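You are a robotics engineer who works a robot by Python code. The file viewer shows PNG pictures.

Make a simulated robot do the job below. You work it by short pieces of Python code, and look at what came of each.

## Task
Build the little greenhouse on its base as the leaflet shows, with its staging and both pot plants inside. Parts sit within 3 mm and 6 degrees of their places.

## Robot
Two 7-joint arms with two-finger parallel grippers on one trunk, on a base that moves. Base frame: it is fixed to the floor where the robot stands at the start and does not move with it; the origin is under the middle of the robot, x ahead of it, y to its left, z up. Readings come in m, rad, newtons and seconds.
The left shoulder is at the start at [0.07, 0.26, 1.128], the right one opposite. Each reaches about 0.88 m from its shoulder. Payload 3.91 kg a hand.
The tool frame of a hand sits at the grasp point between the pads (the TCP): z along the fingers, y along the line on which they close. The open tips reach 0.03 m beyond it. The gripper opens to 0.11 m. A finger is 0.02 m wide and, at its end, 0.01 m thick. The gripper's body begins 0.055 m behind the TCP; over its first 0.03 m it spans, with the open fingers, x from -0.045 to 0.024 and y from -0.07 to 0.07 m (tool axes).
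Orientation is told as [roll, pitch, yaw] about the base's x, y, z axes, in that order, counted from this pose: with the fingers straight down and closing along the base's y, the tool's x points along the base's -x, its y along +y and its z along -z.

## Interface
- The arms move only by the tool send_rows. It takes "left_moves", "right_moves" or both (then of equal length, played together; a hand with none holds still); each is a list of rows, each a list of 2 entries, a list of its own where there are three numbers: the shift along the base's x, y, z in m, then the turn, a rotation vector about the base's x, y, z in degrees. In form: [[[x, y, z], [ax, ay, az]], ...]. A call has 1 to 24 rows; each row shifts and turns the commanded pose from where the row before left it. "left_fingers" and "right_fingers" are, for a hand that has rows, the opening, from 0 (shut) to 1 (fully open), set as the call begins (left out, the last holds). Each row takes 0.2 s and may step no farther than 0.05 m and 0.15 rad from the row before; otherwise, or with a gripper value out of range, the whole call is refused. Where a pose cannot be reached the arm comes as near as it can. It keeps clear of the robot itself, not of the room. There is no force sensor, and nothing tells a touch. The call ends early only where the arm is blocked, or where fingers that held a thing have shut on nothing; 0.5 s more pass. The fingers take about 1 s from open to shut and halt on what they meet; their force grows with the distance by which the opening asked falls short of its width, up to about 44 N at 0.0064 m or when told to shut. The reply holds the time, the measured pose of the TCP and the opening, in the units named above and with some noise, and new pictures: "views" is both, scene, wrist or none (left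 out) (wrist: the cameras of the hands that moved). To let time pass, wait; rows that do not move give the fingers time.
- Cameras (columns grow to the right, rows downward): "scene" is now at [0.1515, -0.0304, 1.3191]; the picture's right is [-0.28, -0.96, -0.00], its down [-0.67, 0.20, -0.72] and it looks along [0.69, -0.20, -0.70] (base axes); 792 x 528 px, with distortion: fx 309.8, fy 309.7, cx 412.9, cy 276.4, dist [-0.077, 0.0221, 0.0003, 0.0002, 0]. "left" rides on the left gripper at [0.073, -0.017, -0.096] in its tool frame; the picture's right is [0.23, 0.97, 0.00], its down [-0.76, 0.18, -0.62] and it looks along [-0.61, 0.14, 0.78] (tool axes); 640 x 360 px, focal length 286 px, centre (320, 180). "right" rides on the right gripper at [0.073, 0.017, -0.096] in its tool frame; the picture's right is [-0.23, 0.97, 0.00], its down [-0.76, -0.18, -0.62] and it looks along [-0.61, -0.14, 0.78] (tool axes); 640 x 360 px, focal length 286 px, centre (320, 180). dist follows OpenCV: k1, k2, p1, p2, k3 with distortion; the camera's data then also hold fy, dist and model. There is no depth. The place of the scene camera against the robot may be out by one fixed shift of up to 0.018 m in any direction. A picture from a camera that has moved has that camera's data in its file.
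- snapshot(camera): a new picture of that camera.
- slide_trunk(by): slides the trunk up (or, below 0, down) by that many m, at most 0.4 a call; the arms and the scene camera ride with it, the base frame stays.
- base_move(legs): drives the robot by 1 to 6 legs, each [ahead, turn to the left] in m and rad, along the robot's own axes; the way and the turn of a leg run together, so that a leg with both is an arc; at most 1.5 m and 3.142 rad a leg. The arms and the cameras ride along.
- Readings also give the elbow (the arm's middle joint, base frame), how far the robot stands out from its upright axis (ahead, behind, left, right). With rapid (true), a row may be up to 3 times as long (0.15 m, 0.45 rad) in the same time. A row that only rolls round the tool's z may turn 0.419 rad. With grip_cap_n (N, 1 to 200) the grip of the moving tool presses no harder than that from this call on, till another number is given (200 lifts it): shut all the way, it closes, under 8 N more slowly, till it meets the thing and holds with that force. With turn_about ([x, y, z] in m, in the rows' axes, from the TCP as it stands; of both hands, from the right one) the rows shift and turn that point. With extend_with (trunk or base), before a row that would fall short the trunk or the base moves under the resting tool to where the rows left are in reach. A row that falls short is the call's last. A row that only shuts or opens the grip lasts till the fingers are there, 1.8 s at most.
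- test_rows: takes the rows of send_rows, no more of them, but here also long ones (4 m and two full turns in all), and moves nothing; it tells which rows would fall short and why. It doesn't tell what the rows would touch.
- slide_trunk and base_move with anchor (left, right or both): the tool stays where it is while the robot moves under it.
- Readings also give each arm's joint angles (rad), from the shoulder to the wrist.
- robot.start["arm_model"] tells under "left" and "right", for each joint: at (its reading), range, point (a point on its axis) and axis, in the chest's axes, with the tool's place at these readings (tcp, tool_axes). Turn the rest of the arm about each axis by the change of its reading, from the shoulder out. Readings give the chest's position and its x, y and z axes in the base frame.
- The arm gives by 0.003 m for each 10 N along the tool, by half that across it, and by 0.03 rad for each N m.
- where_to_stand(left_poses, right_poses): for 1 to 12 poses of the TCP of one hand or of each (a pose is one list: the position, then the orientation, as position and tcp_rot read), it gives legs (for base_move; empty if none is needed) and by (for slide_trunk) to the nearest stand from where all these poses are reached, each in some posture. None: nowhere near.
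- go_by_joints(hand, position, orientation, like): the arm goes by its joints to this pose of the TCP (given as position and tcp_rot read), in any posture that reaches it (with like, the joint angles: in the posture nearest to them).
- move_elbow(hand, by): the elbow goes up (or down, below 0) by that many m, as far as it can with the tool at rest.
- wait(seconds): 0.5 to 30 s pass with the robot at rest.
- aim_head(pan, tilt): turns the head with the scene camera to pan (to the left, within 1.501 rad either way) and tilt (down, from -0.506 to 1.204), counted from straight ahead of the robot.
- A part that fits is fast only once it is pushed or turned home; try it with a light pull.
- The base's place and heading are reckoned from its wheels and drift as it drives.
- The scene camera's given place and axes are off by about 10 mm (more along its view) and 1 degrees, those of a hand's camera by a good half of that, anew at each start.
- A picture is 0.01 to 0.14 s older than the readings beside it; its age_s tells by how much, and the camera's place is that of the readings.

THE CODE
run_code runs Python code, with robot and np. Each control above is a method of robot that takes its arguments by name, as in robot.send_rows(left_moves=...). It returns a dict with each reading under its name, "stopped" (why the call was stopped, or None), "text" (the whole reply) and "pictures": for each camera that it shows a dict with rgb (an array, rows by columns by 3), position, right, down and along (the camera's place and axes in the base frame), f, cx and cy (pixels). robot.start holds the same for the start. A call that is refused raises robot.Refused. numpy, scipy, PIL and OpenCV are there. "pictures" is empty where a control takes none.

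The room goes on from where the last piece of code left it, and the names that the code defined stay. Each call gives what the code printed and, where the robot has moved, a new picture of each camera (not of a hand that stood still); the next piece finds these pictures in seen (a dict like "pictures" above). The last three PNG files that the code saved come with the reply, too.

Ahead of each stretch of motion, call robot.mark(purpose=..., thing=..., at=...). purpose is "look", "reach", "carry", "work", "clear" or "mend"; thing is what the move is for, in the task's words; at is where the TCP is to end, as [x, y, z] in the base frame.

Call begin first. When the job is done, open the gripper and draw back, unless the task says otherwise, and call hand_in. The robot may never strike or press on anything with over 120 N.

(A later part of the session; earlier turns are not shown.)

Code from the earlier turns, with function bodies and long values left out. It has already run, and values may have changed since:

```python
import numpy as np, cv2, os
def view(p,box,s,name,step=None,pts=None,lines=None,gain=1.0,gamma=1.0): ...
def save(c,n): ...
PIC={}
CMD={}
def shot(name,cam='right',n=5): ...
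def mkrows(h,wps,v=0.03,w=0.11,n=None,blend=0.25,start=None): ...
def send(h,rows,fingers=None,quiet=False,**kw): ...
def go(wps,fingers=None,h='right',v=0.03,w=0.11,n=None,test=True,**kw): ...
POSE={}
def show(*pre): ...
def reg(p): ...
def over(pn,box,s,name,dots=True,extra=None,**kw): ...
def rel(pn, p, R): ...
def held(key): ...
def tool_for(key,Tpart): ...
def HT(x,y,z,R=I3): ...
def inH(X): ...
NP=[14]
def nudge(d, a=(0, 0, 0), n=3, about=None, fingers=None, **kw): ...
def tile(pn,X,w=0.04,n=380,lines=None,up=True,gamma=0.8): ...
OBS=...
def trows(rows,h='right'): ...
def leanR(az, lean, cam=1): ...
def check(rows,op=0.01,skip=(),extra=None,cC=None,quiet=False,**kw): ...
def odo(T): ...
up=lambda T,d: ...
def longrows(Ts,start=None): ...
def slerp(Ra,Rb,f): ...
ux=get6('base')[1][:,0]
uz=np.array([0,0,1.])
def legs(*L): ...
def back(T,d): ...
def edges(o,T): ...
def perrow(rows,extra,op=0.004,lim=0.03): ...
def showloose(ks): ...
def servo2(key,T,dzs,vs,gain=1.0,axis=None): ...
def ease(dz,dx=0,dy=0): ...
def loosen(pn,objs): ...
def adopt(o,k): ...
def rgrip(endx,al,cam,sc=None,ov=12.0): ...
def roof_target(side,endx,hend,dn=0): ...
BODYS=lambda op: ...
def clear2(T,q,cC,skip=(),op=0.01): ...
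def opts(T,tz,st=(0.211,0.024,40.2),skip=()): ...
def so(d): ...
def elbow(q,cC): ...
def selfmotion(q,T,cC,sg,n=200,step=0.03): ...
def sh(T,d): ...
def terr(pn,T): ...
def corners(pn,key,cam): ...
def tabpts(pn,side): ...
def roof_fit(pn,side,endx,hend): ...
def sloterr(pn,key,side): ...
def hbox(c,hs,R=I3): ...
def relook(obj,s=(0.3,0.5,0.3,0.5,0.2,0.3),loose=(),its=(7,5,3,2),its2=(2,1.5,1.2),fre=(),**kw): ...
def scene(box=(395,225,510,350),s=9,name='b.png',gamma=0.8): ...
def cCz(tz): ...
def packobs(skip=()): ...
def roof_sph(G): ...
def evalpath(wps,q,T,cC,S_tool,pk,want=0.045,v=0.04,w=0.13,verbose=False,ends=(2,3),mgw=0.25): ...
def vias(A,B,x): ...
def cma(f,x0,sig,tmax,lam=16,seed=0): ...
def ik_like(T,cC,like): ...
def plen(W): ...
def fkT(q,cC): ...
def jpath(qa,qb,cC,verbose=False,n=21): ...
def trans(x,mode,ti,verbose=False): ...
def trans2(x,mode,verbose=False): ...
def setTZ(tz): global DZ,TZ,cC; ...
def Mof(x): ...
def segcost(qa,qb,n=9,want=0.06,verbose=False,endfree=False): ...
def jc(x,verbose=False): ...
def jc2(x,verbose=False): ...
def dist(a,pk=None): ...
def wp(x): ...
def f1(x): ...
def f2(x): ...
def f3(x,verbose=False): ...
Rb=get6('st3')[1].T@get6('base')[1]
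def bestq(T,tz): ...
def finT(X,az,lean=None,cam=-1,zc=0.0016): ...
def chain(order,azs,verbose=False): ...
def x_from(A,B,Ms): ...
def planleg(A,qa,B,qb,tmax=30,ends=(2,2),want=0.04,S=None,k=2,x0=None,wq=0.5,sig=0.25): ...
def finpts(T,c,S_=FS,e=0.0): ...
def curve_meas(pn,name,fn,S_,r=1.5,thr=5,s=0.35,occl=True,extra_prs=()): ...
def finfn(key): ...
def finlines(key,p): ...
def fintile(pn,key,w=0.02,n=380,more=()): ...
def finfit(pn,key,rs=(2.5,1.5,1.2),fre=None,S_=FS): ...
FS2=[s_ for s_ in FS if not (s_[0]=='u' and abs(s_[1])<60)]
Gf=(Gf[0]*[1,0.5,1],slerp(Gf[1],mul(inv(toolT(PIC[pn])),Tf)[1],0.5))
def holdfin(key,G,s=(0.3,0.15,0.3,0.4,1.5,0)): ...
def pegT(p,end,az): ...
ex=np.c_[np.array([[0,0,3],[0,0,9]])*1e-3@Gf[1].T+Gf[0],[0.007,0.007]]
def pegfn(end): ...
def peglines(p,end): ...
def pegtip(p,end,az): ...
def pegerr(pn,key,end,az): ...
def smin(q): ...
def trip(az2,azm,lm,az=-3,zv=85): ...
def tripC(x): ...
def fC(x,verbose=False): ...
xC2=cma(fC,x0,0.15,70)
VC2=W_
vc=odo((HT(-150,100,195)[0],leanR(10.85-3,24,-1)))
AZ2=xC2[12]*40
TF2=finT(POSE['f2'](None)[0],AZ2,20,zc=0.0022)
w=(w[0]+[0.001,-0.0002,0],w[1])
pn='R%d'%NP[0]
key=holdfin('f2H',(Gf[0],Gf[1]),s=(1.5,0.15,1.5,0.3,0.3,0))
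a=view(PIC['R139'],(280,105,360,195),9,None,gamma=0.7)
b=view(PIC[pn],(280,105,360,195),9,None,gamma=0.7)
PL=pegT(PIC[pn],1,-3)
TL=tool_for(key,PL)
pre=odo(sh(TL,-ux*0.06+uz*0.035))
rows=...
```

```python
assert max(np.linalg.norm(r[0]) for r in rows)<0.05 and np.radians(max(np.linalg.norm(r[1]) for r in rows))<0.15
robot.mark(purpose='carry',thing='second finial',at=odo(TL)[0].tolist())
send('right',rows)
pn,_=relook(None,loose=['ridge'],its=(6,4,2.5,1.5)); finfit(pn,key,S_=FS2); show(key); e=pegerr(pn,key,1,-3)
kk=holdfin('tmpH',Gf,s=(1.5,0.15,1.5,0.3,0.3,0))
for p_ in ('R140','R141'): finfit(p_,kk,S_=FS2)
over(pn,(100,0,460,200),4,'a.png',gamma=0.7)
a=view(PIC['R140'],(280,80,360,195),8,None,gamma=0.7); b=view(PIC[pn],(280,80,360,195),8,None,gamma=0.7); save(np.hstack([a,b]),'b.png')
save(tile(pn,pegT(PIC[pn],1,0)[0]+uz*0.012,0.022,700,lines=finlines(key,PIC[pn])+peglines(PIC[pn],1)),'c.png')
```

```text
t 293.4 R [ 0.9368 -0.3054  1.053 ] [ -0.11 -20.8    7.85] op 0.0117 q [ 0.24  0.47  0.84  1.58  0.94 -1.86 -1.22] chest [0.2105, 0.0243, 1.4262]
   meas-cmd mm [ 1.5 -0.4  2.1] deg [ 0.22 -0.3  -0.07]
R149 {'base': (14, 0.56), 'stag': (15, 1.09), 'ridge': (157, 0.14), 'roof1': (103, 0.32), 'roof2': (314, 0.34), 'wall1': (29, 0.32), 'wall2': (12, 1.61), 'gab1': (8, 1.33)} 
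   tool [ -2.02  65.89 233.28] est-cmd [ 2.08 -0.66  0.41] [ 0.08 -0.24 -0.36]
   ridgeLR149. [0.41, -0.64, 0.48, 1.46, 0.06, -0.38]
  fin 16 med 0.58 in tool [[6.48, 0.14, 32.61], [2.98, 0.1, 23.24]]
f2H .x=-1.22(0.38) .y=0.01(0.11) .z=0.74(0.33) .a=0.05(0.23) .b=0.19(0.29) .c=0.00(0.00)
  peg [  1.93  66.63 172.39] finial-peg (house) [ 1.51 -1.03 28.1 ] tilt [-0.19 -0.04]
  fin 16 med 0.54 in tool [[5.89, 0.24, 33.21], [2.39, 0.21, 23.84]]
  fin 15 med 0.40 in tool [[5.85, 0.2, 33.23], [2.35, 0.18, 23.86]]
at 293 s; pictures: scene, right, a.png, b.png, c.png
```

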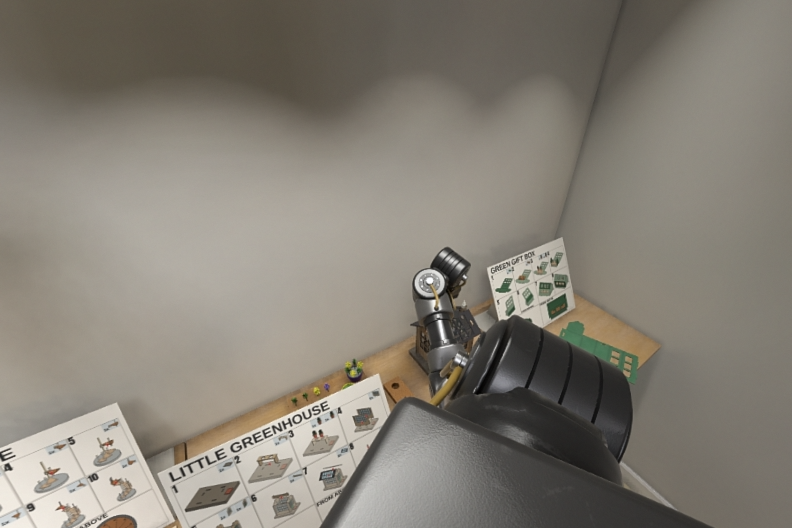

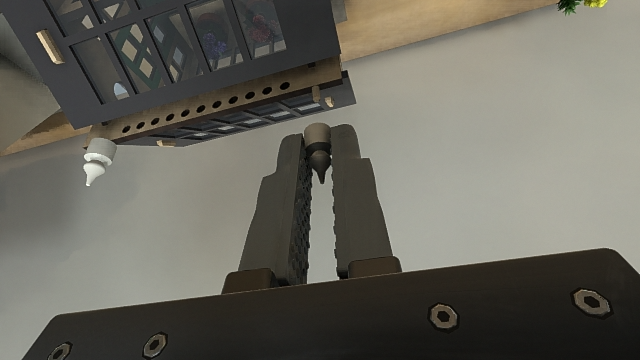

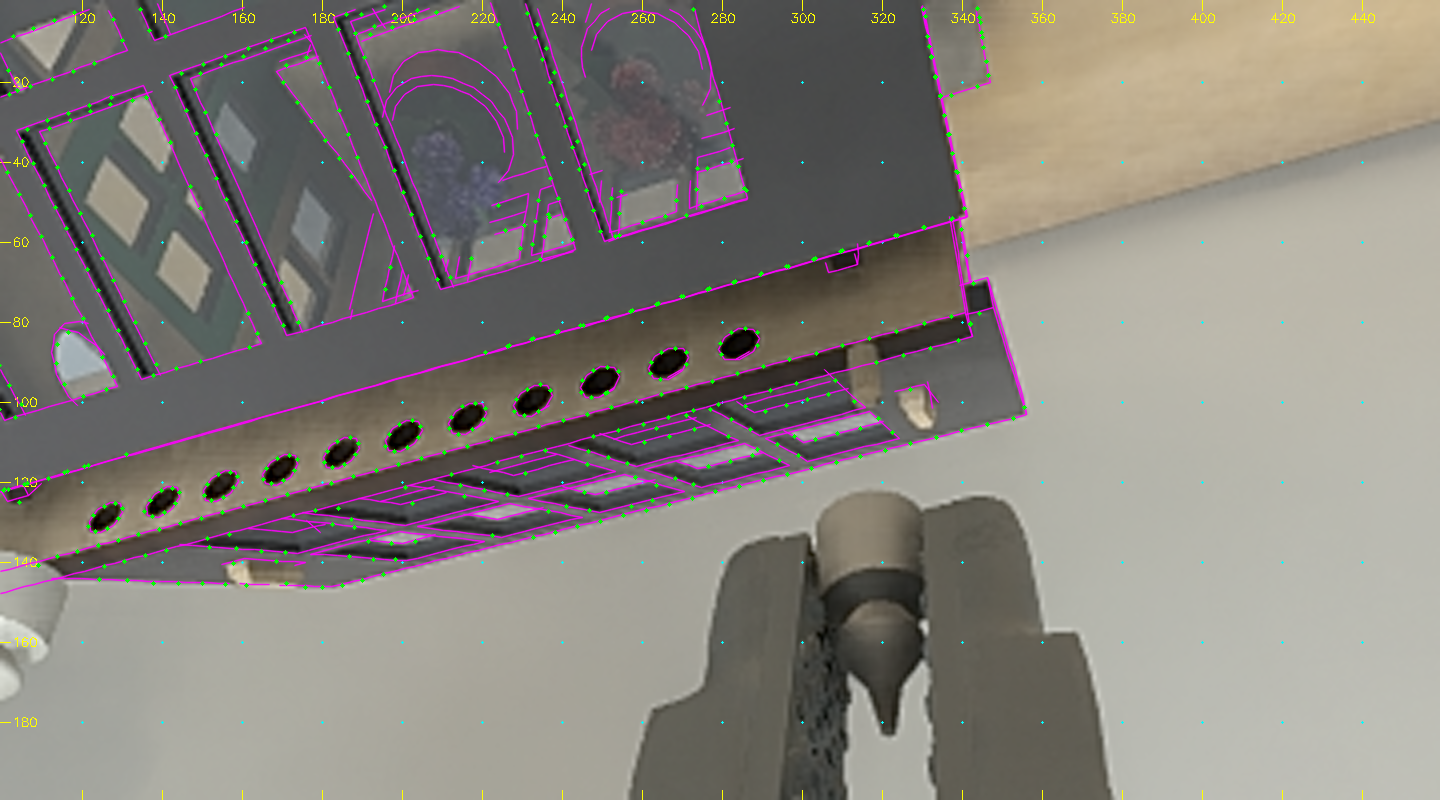

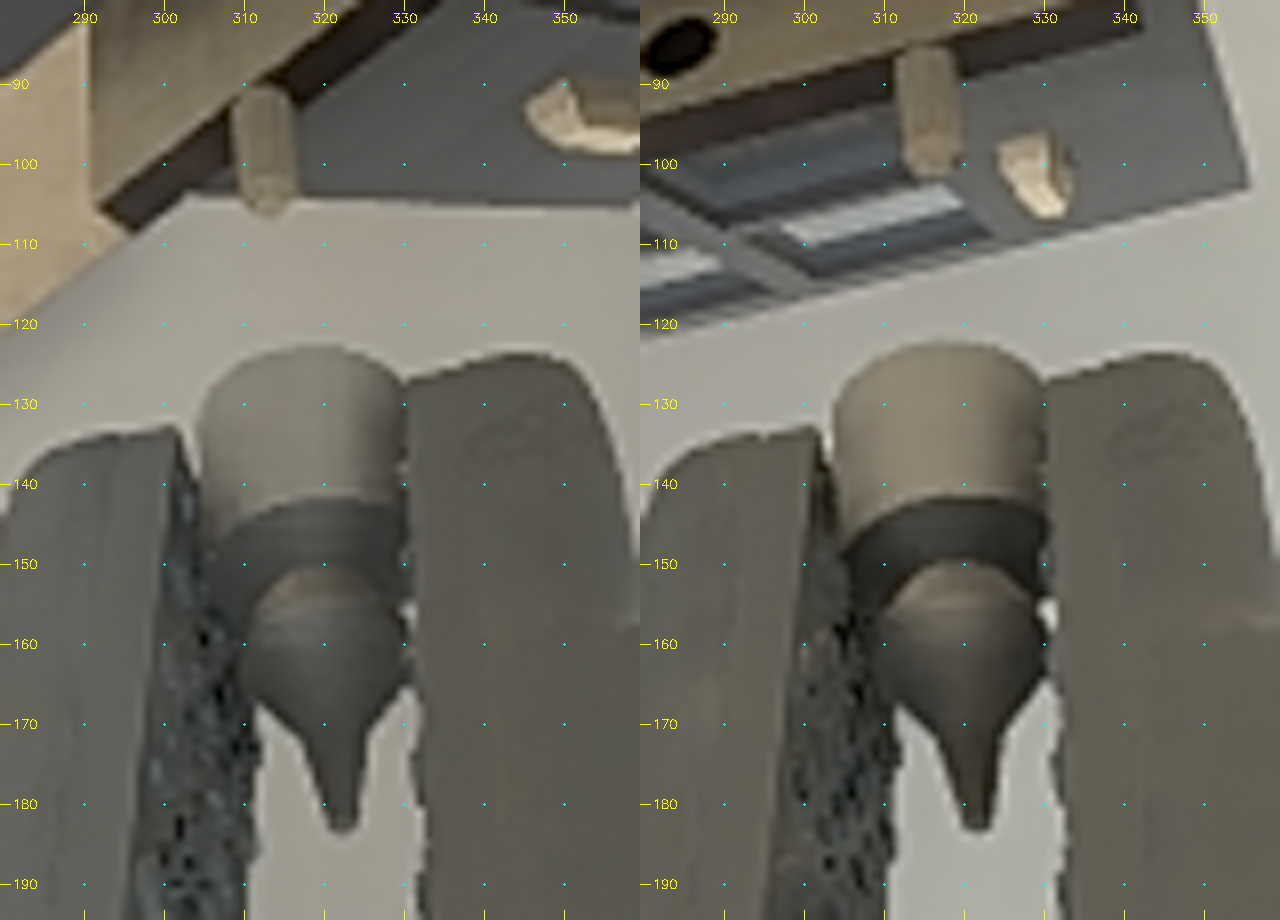

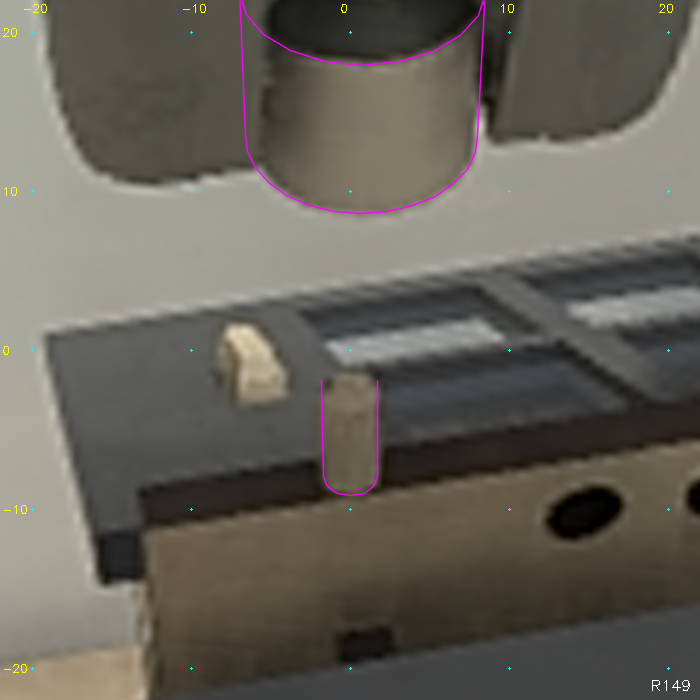

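```python
nudge((-0.7*e[0],-0.85*e[1],13.5-e[2]),n=4)
pn,_=relook(None,loose=['ridge'],its=(5,3.5,2.5,1.5)); e=pegerr(pn,key,1,-3)
X=pegT(PIC[pn],1,0)[0]+uz*0.012; save(np.hstack([tile(pn,X,0.022,700),tile(pn,X,0.022,700,lines=finlines(key,PIC[pn])+peglines(PIC[pn],1))]),'a.png')
```

```text
t 294.4 R [ 0.9384 -0.3058  1.038 ] [ -0.52 -20.45   8.14] op 0.0117 q [ 0.26  0.44  0.86  1.56  0.94 -1.81 -1.24] chest [0.2112, 0.023, 1.4253]
   meas-cmd mm [ 3.6 -1.6  0.8] deg [-0.23 -0.05  0.01]
R150 {'base': (18, 0.46), 'stag': (13, 0.11), 'ridge': (155, 0.14), 'roof1': (25, 0.61), 'roof2': (335, 0.3), 'wall1': (55, 0.26), 'wall2': (27, 1.02), 'gab1': (5, 1.96), 'gab2': (3, 1.78)} 
   tool [ -1.83  67.26 217.57] est-cmd [ 3.21  0.05 -0.71] [-0.33  0.   -0.27]
   ridgeLR150. [0.3, -0.64, 0.48, 1.63, 0.06, -0.39]
  peg [  2.06  66.52 172.39] finial-peg (house) [ 1.38  0.25 12.36] tilt [0.12 0.32]
at 294 s; pictures: scene, right, a.png
```

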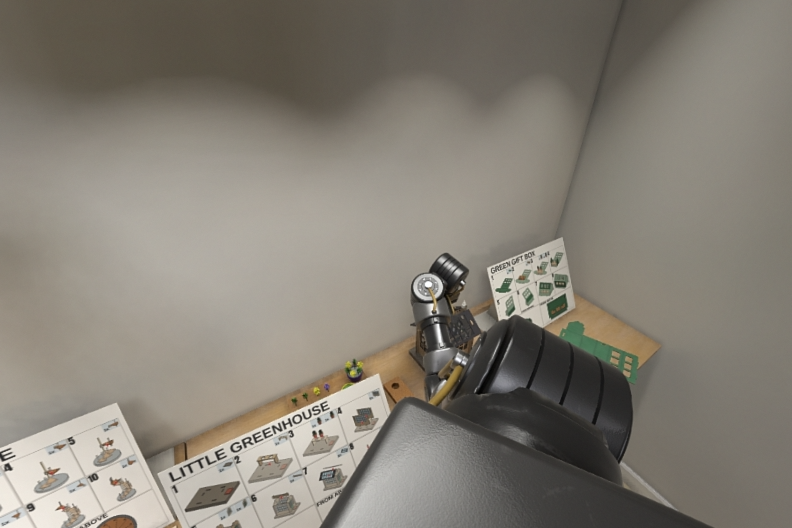

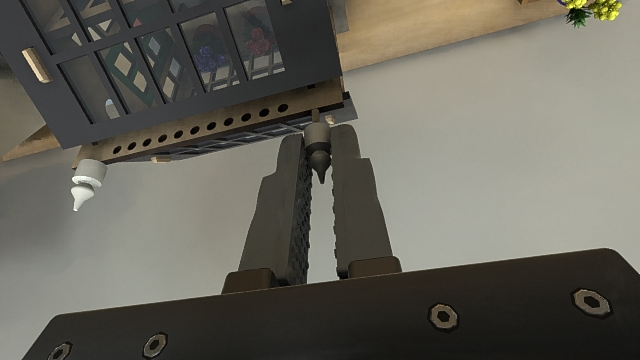

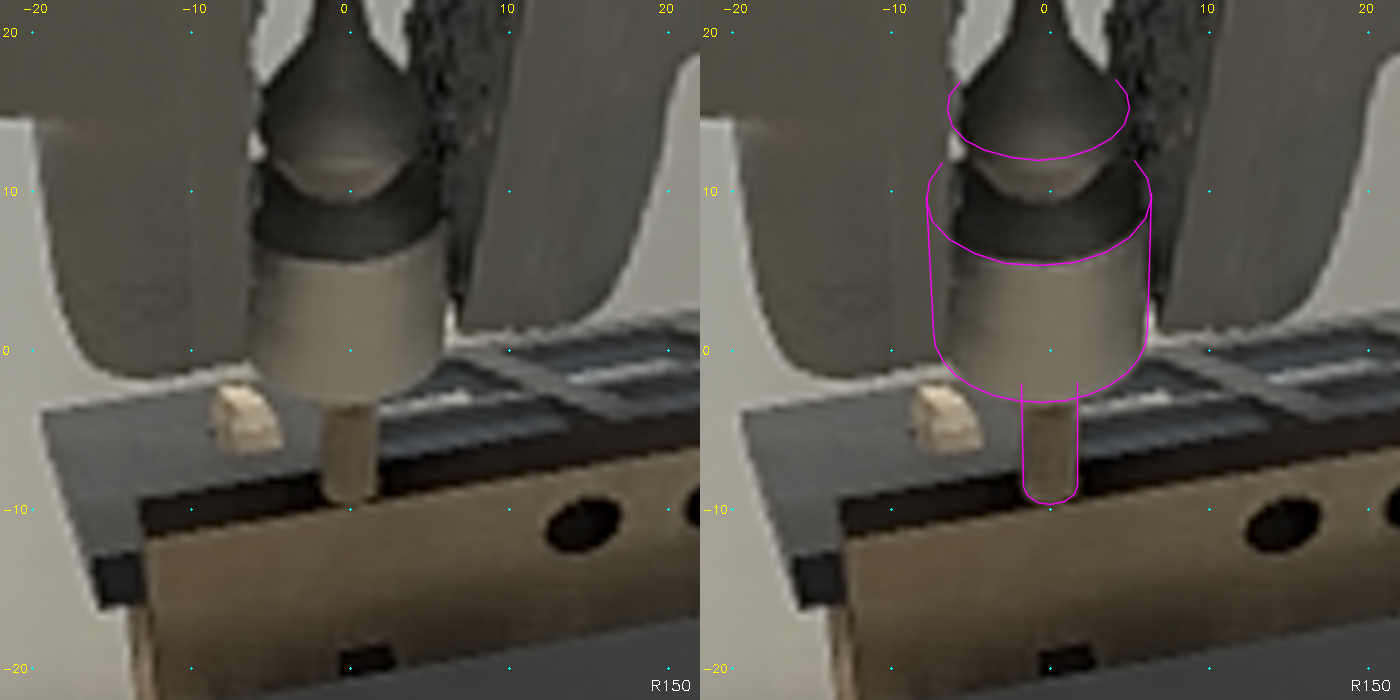

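```python
nudge((-1.05,-0.2,-0.6),n=2)
pn,_=relook(None,loose=['ridge'],its=(5,3.5,2.5,1.5)); e=pegerr(pn,key,1,-3)
X=pegT(PIC[pn],1,0)[0]+uz*0.012; save(np.hstack([tile(pn,X,0.022,700),tile(pn,X,0.022,700,lines=finlines(key,PIC[pn])+peglines(PIC[pn],1))]),'a.png')
```

```text
t 295.0 R [ 0.9353 -0.3064  1.0368] [ -0.52 -20.45   8.14] op 0.0117 q [ 0.25  0.44  0.86  1.56  0.94 -1.81 -1.24] chest [0.2112, 0.0231, 1.4253]
   meas-cmd mm [ 2.2 -1.8  0.3] deg [-0.2  -0.   -0.02]
R151 {'base': (19, 0.56), 'stag': (4, 1.07), 'ridge': (154, 0.17), 'roof1': (24, 0.67), 'roof2': (356, 0.29), 'wall1': (49, 0.3), 'wall2': (34, 0.82), 'gab1': (5, 2.07), 'gab2': (3, 1.42)} 
   tool [ -3.44  66.53 217.45] est-cmd [ 2.75 -0.57 -0.23] [-0.31 -0.   -0.27]
   ridgeLR151. [0.32, -0.67, 0.51, 1.63, 0.05, -0.38]
  peg [  2.08  66.53 172.43] finial-peg (house) [-0.25 -0.48 12.2 ] tilt [0.11 0.3 ]
at 295 s; pictures: scene, a.png
```

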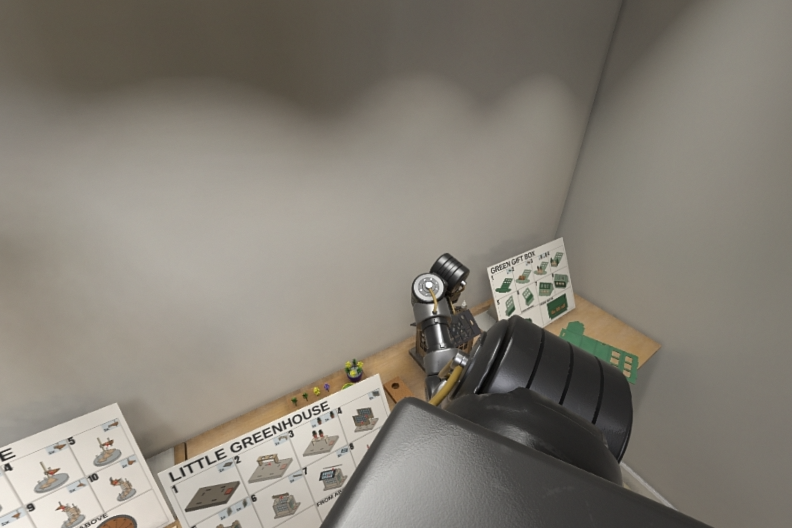

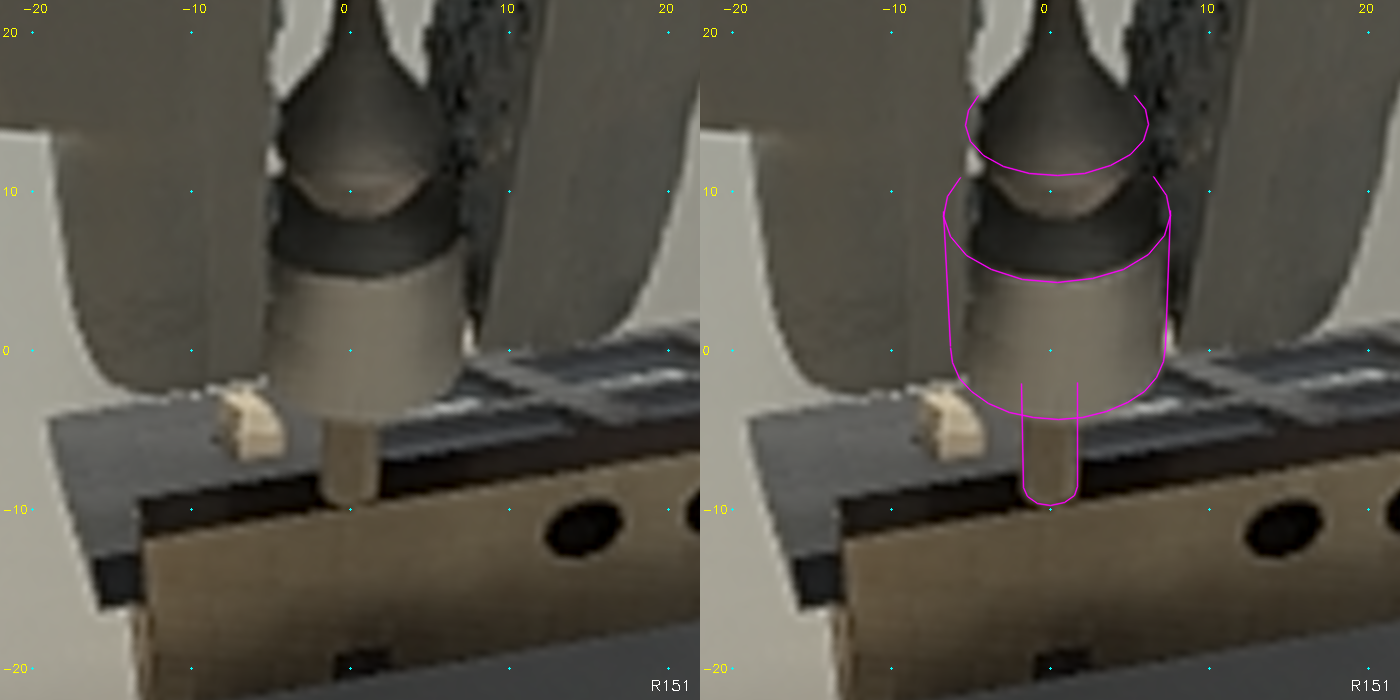

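```python
steps=[(0,0.2,-1.0),(0,0,-1.5),(0,0,-1.6),(0,0,-1.6)]
send('right',[[(Rb@np.array(d)*1e-3).tolist(),[0,0,0]] for d in steps])
pn,_=relook(None,loose=['ridge'],its=(5,3.5,2.5,1.5)); e=pegerr(pn,key,1,-3)
k2=holdfin('f2H2',held(key)(),s=(1,0.15,1,0.5,3,0)); finfit(pn,k2,S_=FS2); show(k2); pegerr(pn,k2,1,-3)
X=pegT(PIC[pn],1,0)[0]+uz*0.014; save(np.hstack([tile(pn,X,0.022,700),tile(pn,X,0.022,700,lines=finlines(key,PIC[pn])+peglines(PIC[pn],1))]),'a.png')
over(pn,(0,0,400,220),4,'b.png',gamma=0.6)
```

```text
t 296.1 R [ 0.9338 -0.3058  1.0306] [ -0.52 -20.4    8.08] op 0.0117 q [ 0.26  0.42  0.88  1.55  0.93 -1.79 -1.26] chest [0.2113, 0.0232, 1.4253]
   meas-cmd mm [ 1.5 -1.6  0.1] deg [-0.22 -0.   -0.08]
R152 {'base': (19, 0.51), 'stag': (4, 1.44), 'ridge': (142, 0.17), 'roof1': (12, 0.71), 'roof2': (315, 0.28), 'wall1': (68, 0.35), 'wall2': (52, 0.6), 'gab1': (8, 1.06), 'gab2': (2, 1.28)} 
   tool [ -3.57  67.48 210.81] est-cmd [ 2.48  0.14 -1.17] [-0.3   0.04 -0.24]
   ridgeLR152. [0.29, -0.62, 0.55, 1.73, 0.1, -0.37]
  peg [  2.08  66.54 172.41] finial-peg (house) [-0.41  0.48  5.58] tilt [0.15 0.28]
  fin 16 med 0.33 in tool [[6.52, 0.08, 33.06], [2.76, -0.0, 23.8]]
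f2H2 .x=0.12(0.42) .y=-0.06(0.11) .z=-0.44(0.47) .a=0.24(0.32) .b=1.58(0.87) .c=0.00(0.00)
  peg [  2.08  66.54 172.41] finial-peg (house) [-0.29  0.41  5.13] tilt [ 1.71 -0.04]
at 296 s; pictures: scene, right, a.png, b.png
```

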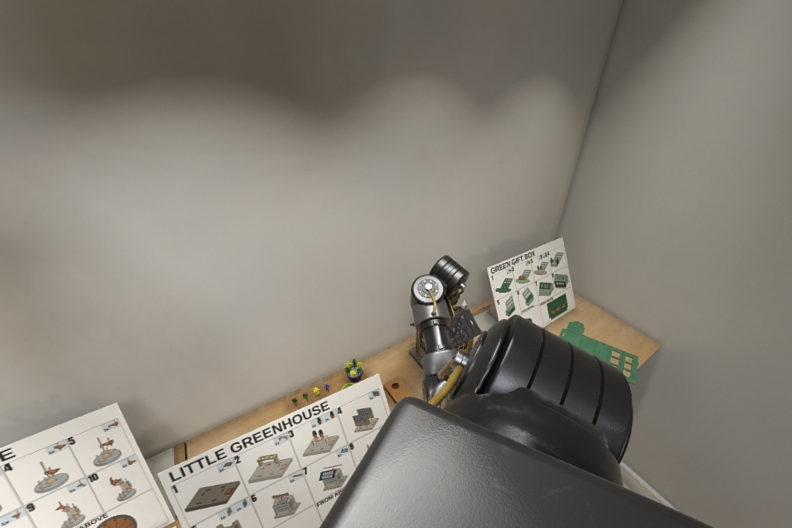

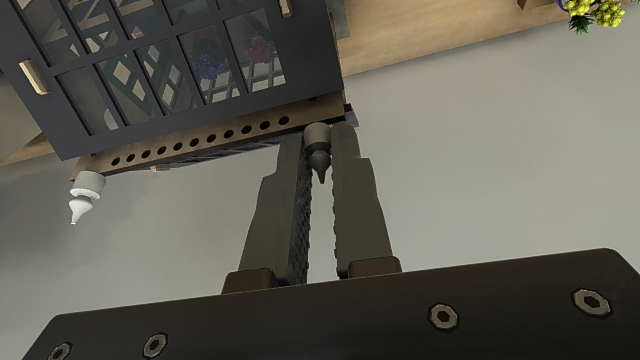

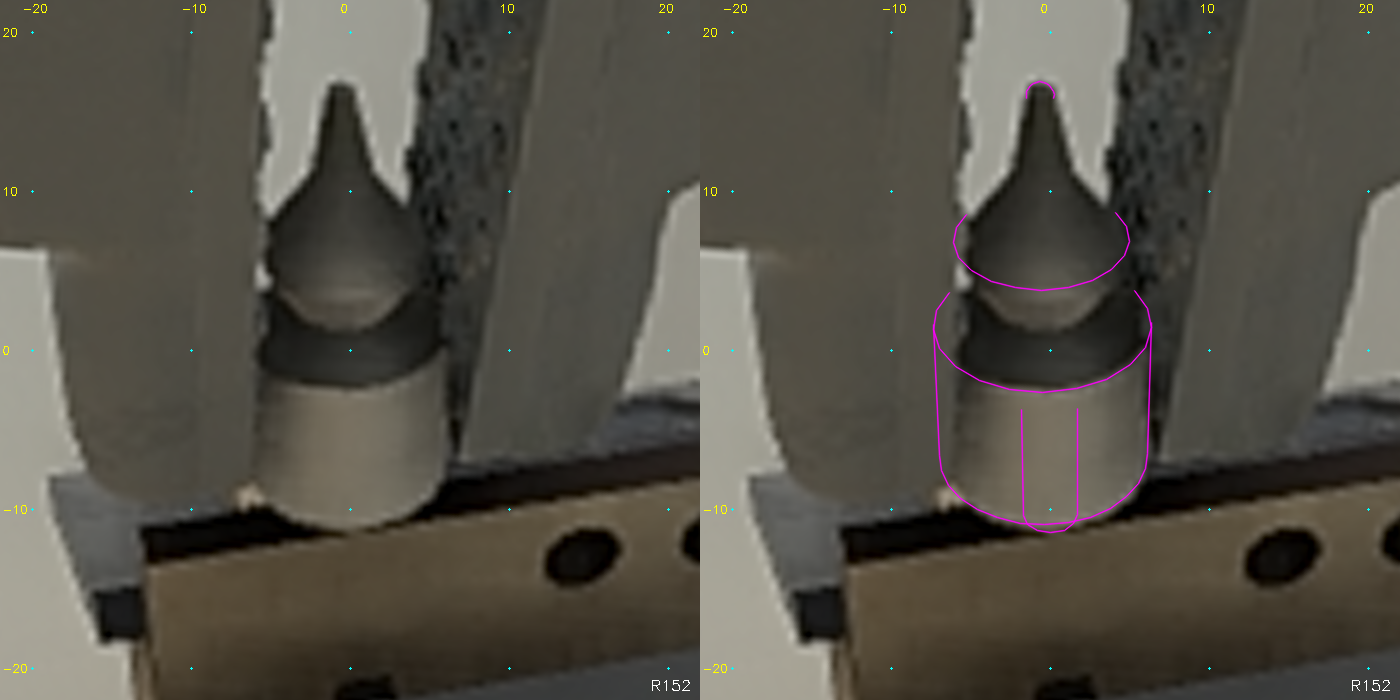

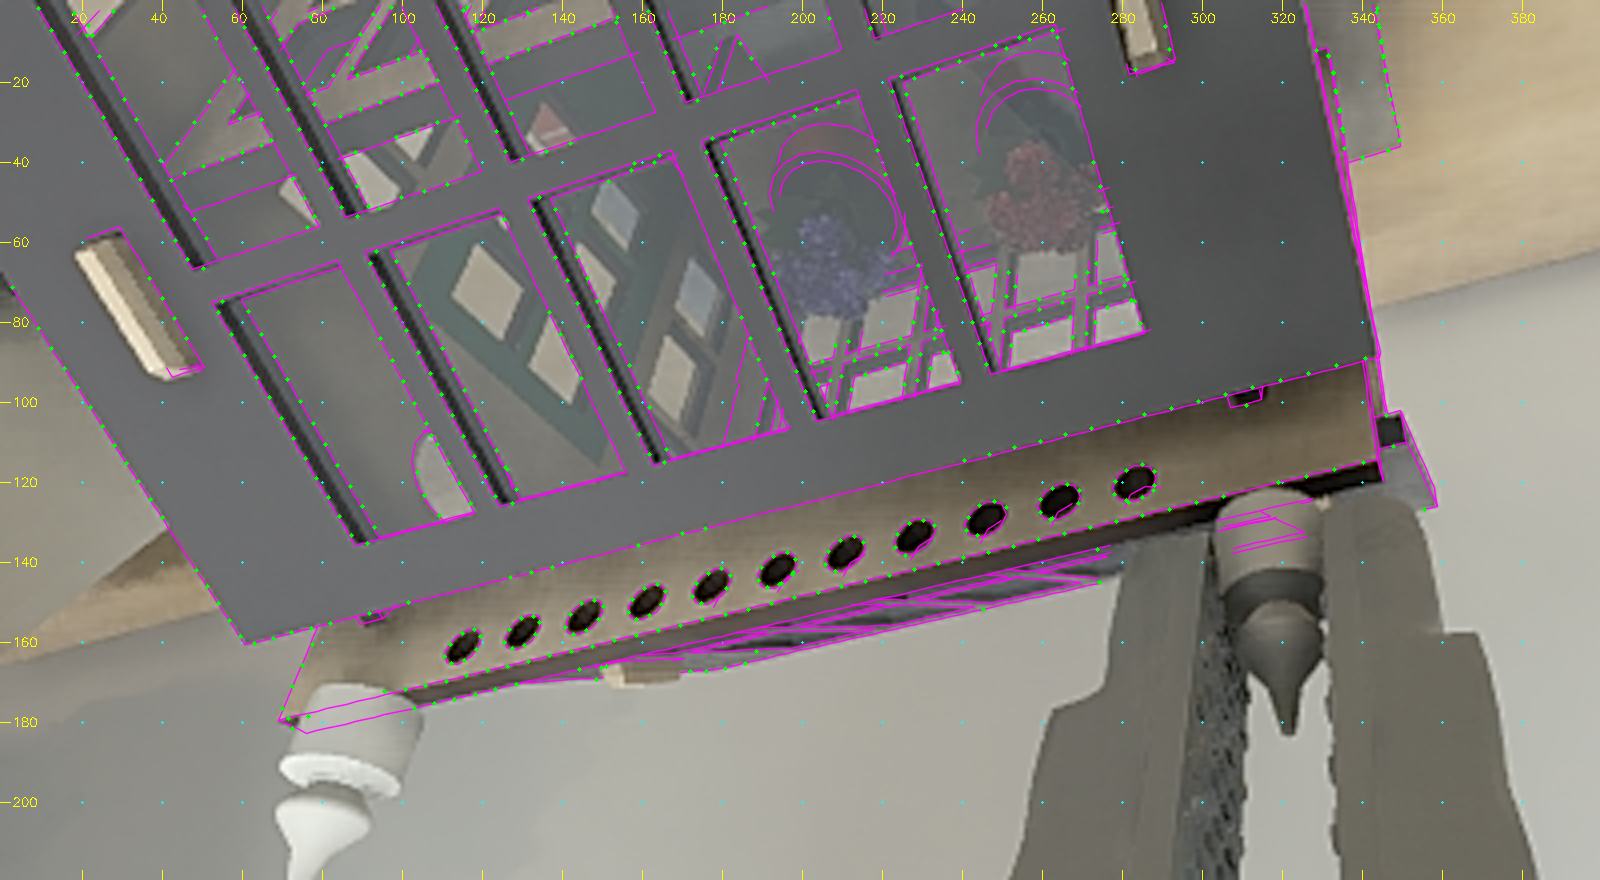

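```python
steps=[(-0.6,-0.2,-1.5),(-0.4,-0.1,-2.2),(0,0,-2.2),(0,0,-1.5),(0,0,-0.8)]
send('right',[[(Rb@np.array(d)*1e-3).tolist(),[0,0,0]] for d in steps])
pn,_=relook(None,loose=['ridge'],its=(5,3.5,2.5,1.5),its2=(3,2,1.5,1.2)); e=pegerr(pn,key,1,-3); print(inH(pegtip(PIC[pn],-1,0)[0]))
k2=holdfin('f2H3',held(key)(),s=(1,0.15,1,0.5,3,0)); finfit(pn,k2,S_=FS2); show(k2); pegerr(pn,k2,1,-3)
over(pn,(0,0,400,240),4,'b.png',gamma=0.6)
```

```text
t 297.6 R [ 0.933  -0.306   1.0253] [ -0.57 -20.86   7.96] op 0.0117 q [ 0.27  0.41  0.9   1.55  0.93 -1.77 -1.28] chest [0.2098, 0.0241, 1.425]
   meas-cmd mm [ 0.9 -0.5  2.8] deg [-0.25 -0.39 -0.06]
R153 {'base': (20, 0.34), 'stag': (3, 1.98), 'ridge': (133, 0.24), 'roof1': (10, 0.83), 'roof2': (309, 0.27), 'wall1': (80, 0.43), 'wall2': (64, 0.52), 'gab1': (7, 0.5), 'gab2': (5, 0.98)} 
   tool [ -5.19  67.55 205.96] est-cmd [1.81 0.39 2.18] [-0.26 -0.3  -0.23]
   ridgeLR153. [0.44, -0.49, 0.63, 0.17, 0.16, -0.2]
  peg [  0.69  66.72 172.44] finial-peg (house) [-0.44  0.35  0.72] tilt [-0.19  0.31]
[  0.8523 -65.2749 172.7794]
  fin 15 med 0.32 in tool [[6.46, 0.09, 33.03], [2.78, 0.0, 23.74]]
f2H3 .x=0.17(0.42) .y=-0.05(0.12) .z=-0.39(0.48) .a=0.26(0.33) .b=1.11(0.90) .c=0.00(0.00)
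  peg [  0.69  66.72 172.44] finial-peg (house) [-0.27  0.29  0.33] tilt [ 0.91 -0.02]
at 298 s; pictures: scene, right, b.png
```

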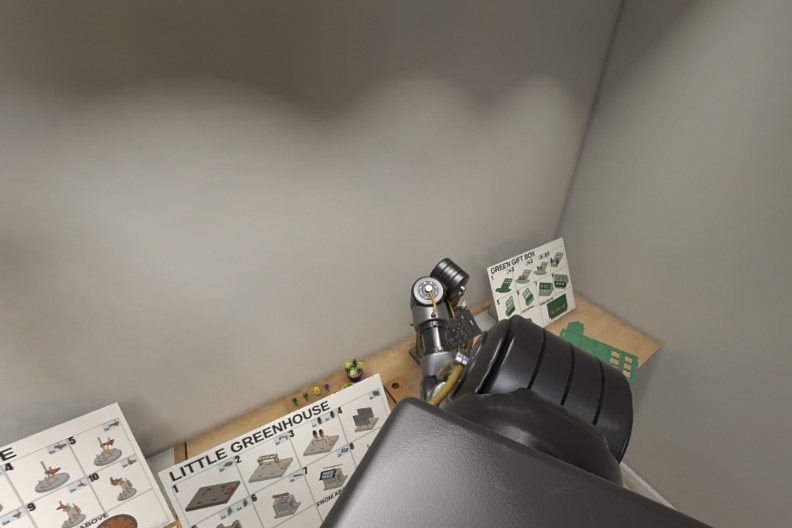

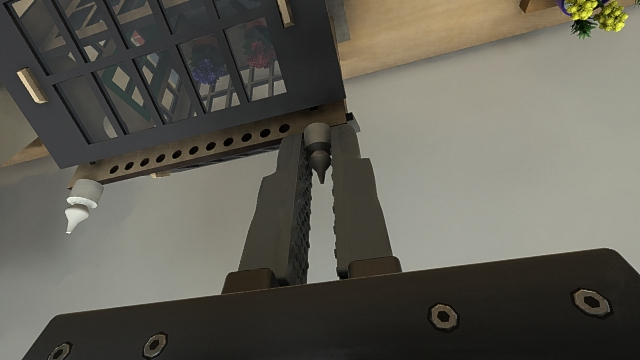

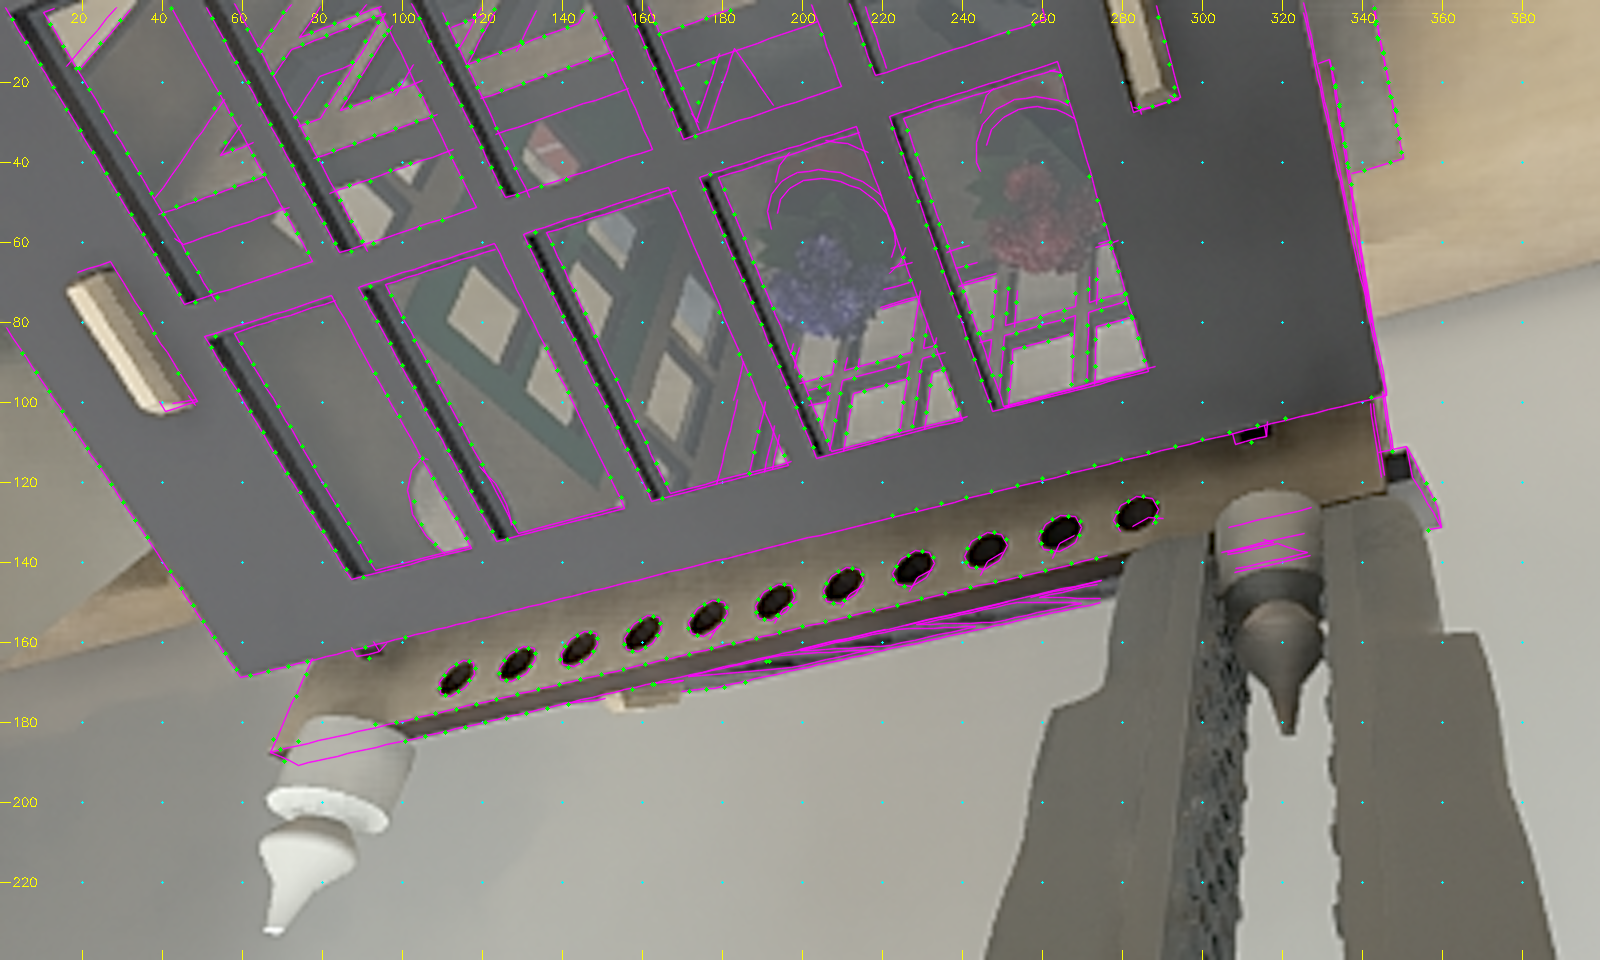

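```python
c0=up(CMD['right'],0.0028); w1=sh(c0,uz*0.022-ux*0.028); w2=sh(c0,uz*0.03-ux*0.07); w3=odo((HT(-175,0,220)[0],leanR(10.85,27,-1))); w2=(w2[0],slerp(c0[1],w3[1],0.4))
t=robot.test_rows(right_moves=longrows([w1,w2,w3]))['text']; print(t[:200]); assert 'every row is in reach' in t
robot.mark(purpose='clear',thing='second finial',at=w3[0].tolist())
nudge((0,0,2.8),n=1)
r_,_=mkrows('right',[w1],v=0.012); send('right',[[[0,0,0],[0,0,0]]]*2+r_,0.03)
pnF,_=relook(None,loose=['ridge'],its=(5,3.5,2.5,1.5))
OBS['fin2']=hbox((0.7,66.7,186),(7,7,14.5)); rows,_=mkrows('right',[w2,w3],0.03,0.11); c=perrow(rows,None,0.03,lim=0.04); c2_=perrow(rows,None,0.11,lim=0.04); assert min(c[:,1].min(),c2_[:,1].min())>0.012
send('right',rows,0.11)
pn,_=relook(None,loose=['ridge'],its=(6,4,2.5,1.5))
save(view(PIC[pn],(150,0,500,290),4,None,gamma=0.7),'a.png'); over(pn,(150,0,500,290),4,'b.png',gamma=0.7)
```

```text
every row is in reach
t 298.1 R [ 0.9329 -0.3058  1.0256] [ -0.52 -20.63   7.96] op 0.0117 q [ 0.26  0.41  0.89  1.55  0.93 -1.78 -1.27] chest [0.2113, 0.0243, 1.4256]
   meas-cmd mm [ 1.  -0.3  1. ] deg [-0.19 -0.16 -0.12]
t 300.1 R [ 0.9056 -0.3109  1.0489] [ -0.52 -20.63   7.96] op 0.0298 q [ 0.14  0.45  0.83  1.68  1.   -1.92 -1.23] chest [0.211, 0.0245, 1.4259]
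   meas-cmd mm [ 1.4 -0.8  2.3] deg [-0.22 -0.15 -0.11]
R154 {'base': (20, 0.35), 'stag': (25, 0.64), 'ridge': (124, 0.18), 'roof1': (11, 0.55), 'roof2': (360, 0.31), 'wall1': (67, 0.49), 'wall2': (117, 0.54), 'gab1': (14, 0.7), 'gab2': (2, 0.93)} 
   tool [-32.69  66.56 230.27] est-cmd [ 2.47 -0.46  1.68] [-0.18  0.03 -0.34]
   ridgeLR154. [0.35, -0.51, 0.5, 1.58, 0.07, -0.38]
  0 part  9000 hand fin2 23;

t 302.0 R [ 0.7811 -0.4033  1.0378] [  0.23 -26.93  10.71] op 0.1098 q [ 0.1   0.28  1.42  1.89  0.81 -2.01 -1.63] chest [0.2112, 0.0246, 1.4257]
   meas-cmd mm [ 1.5 -0.7 -0.4] deg [ 0.17  0.14 -0.07]
R155 {'base': (79, 0.29), 'stag': (17, 0.85), 'ridge': (74, 0.47), 'roof2': (221, 0.4), 'wall1': (77, 0.25), 'wall2': (217, 0.28), 'gab1': (28, 0.35), 'gab2': (35, 0.51)} 
   tool [-172.83   -1.23  219.56] est-cmd [ 2.36 -0.8  -0.44] [ 0.13  0.31 -0.07]
   ridgeLR155. [0.72, -0.77, 0.61, 0.97, -0.01, -0.06]
at 302 s; pictures: scene, right, a.png, b.png
```

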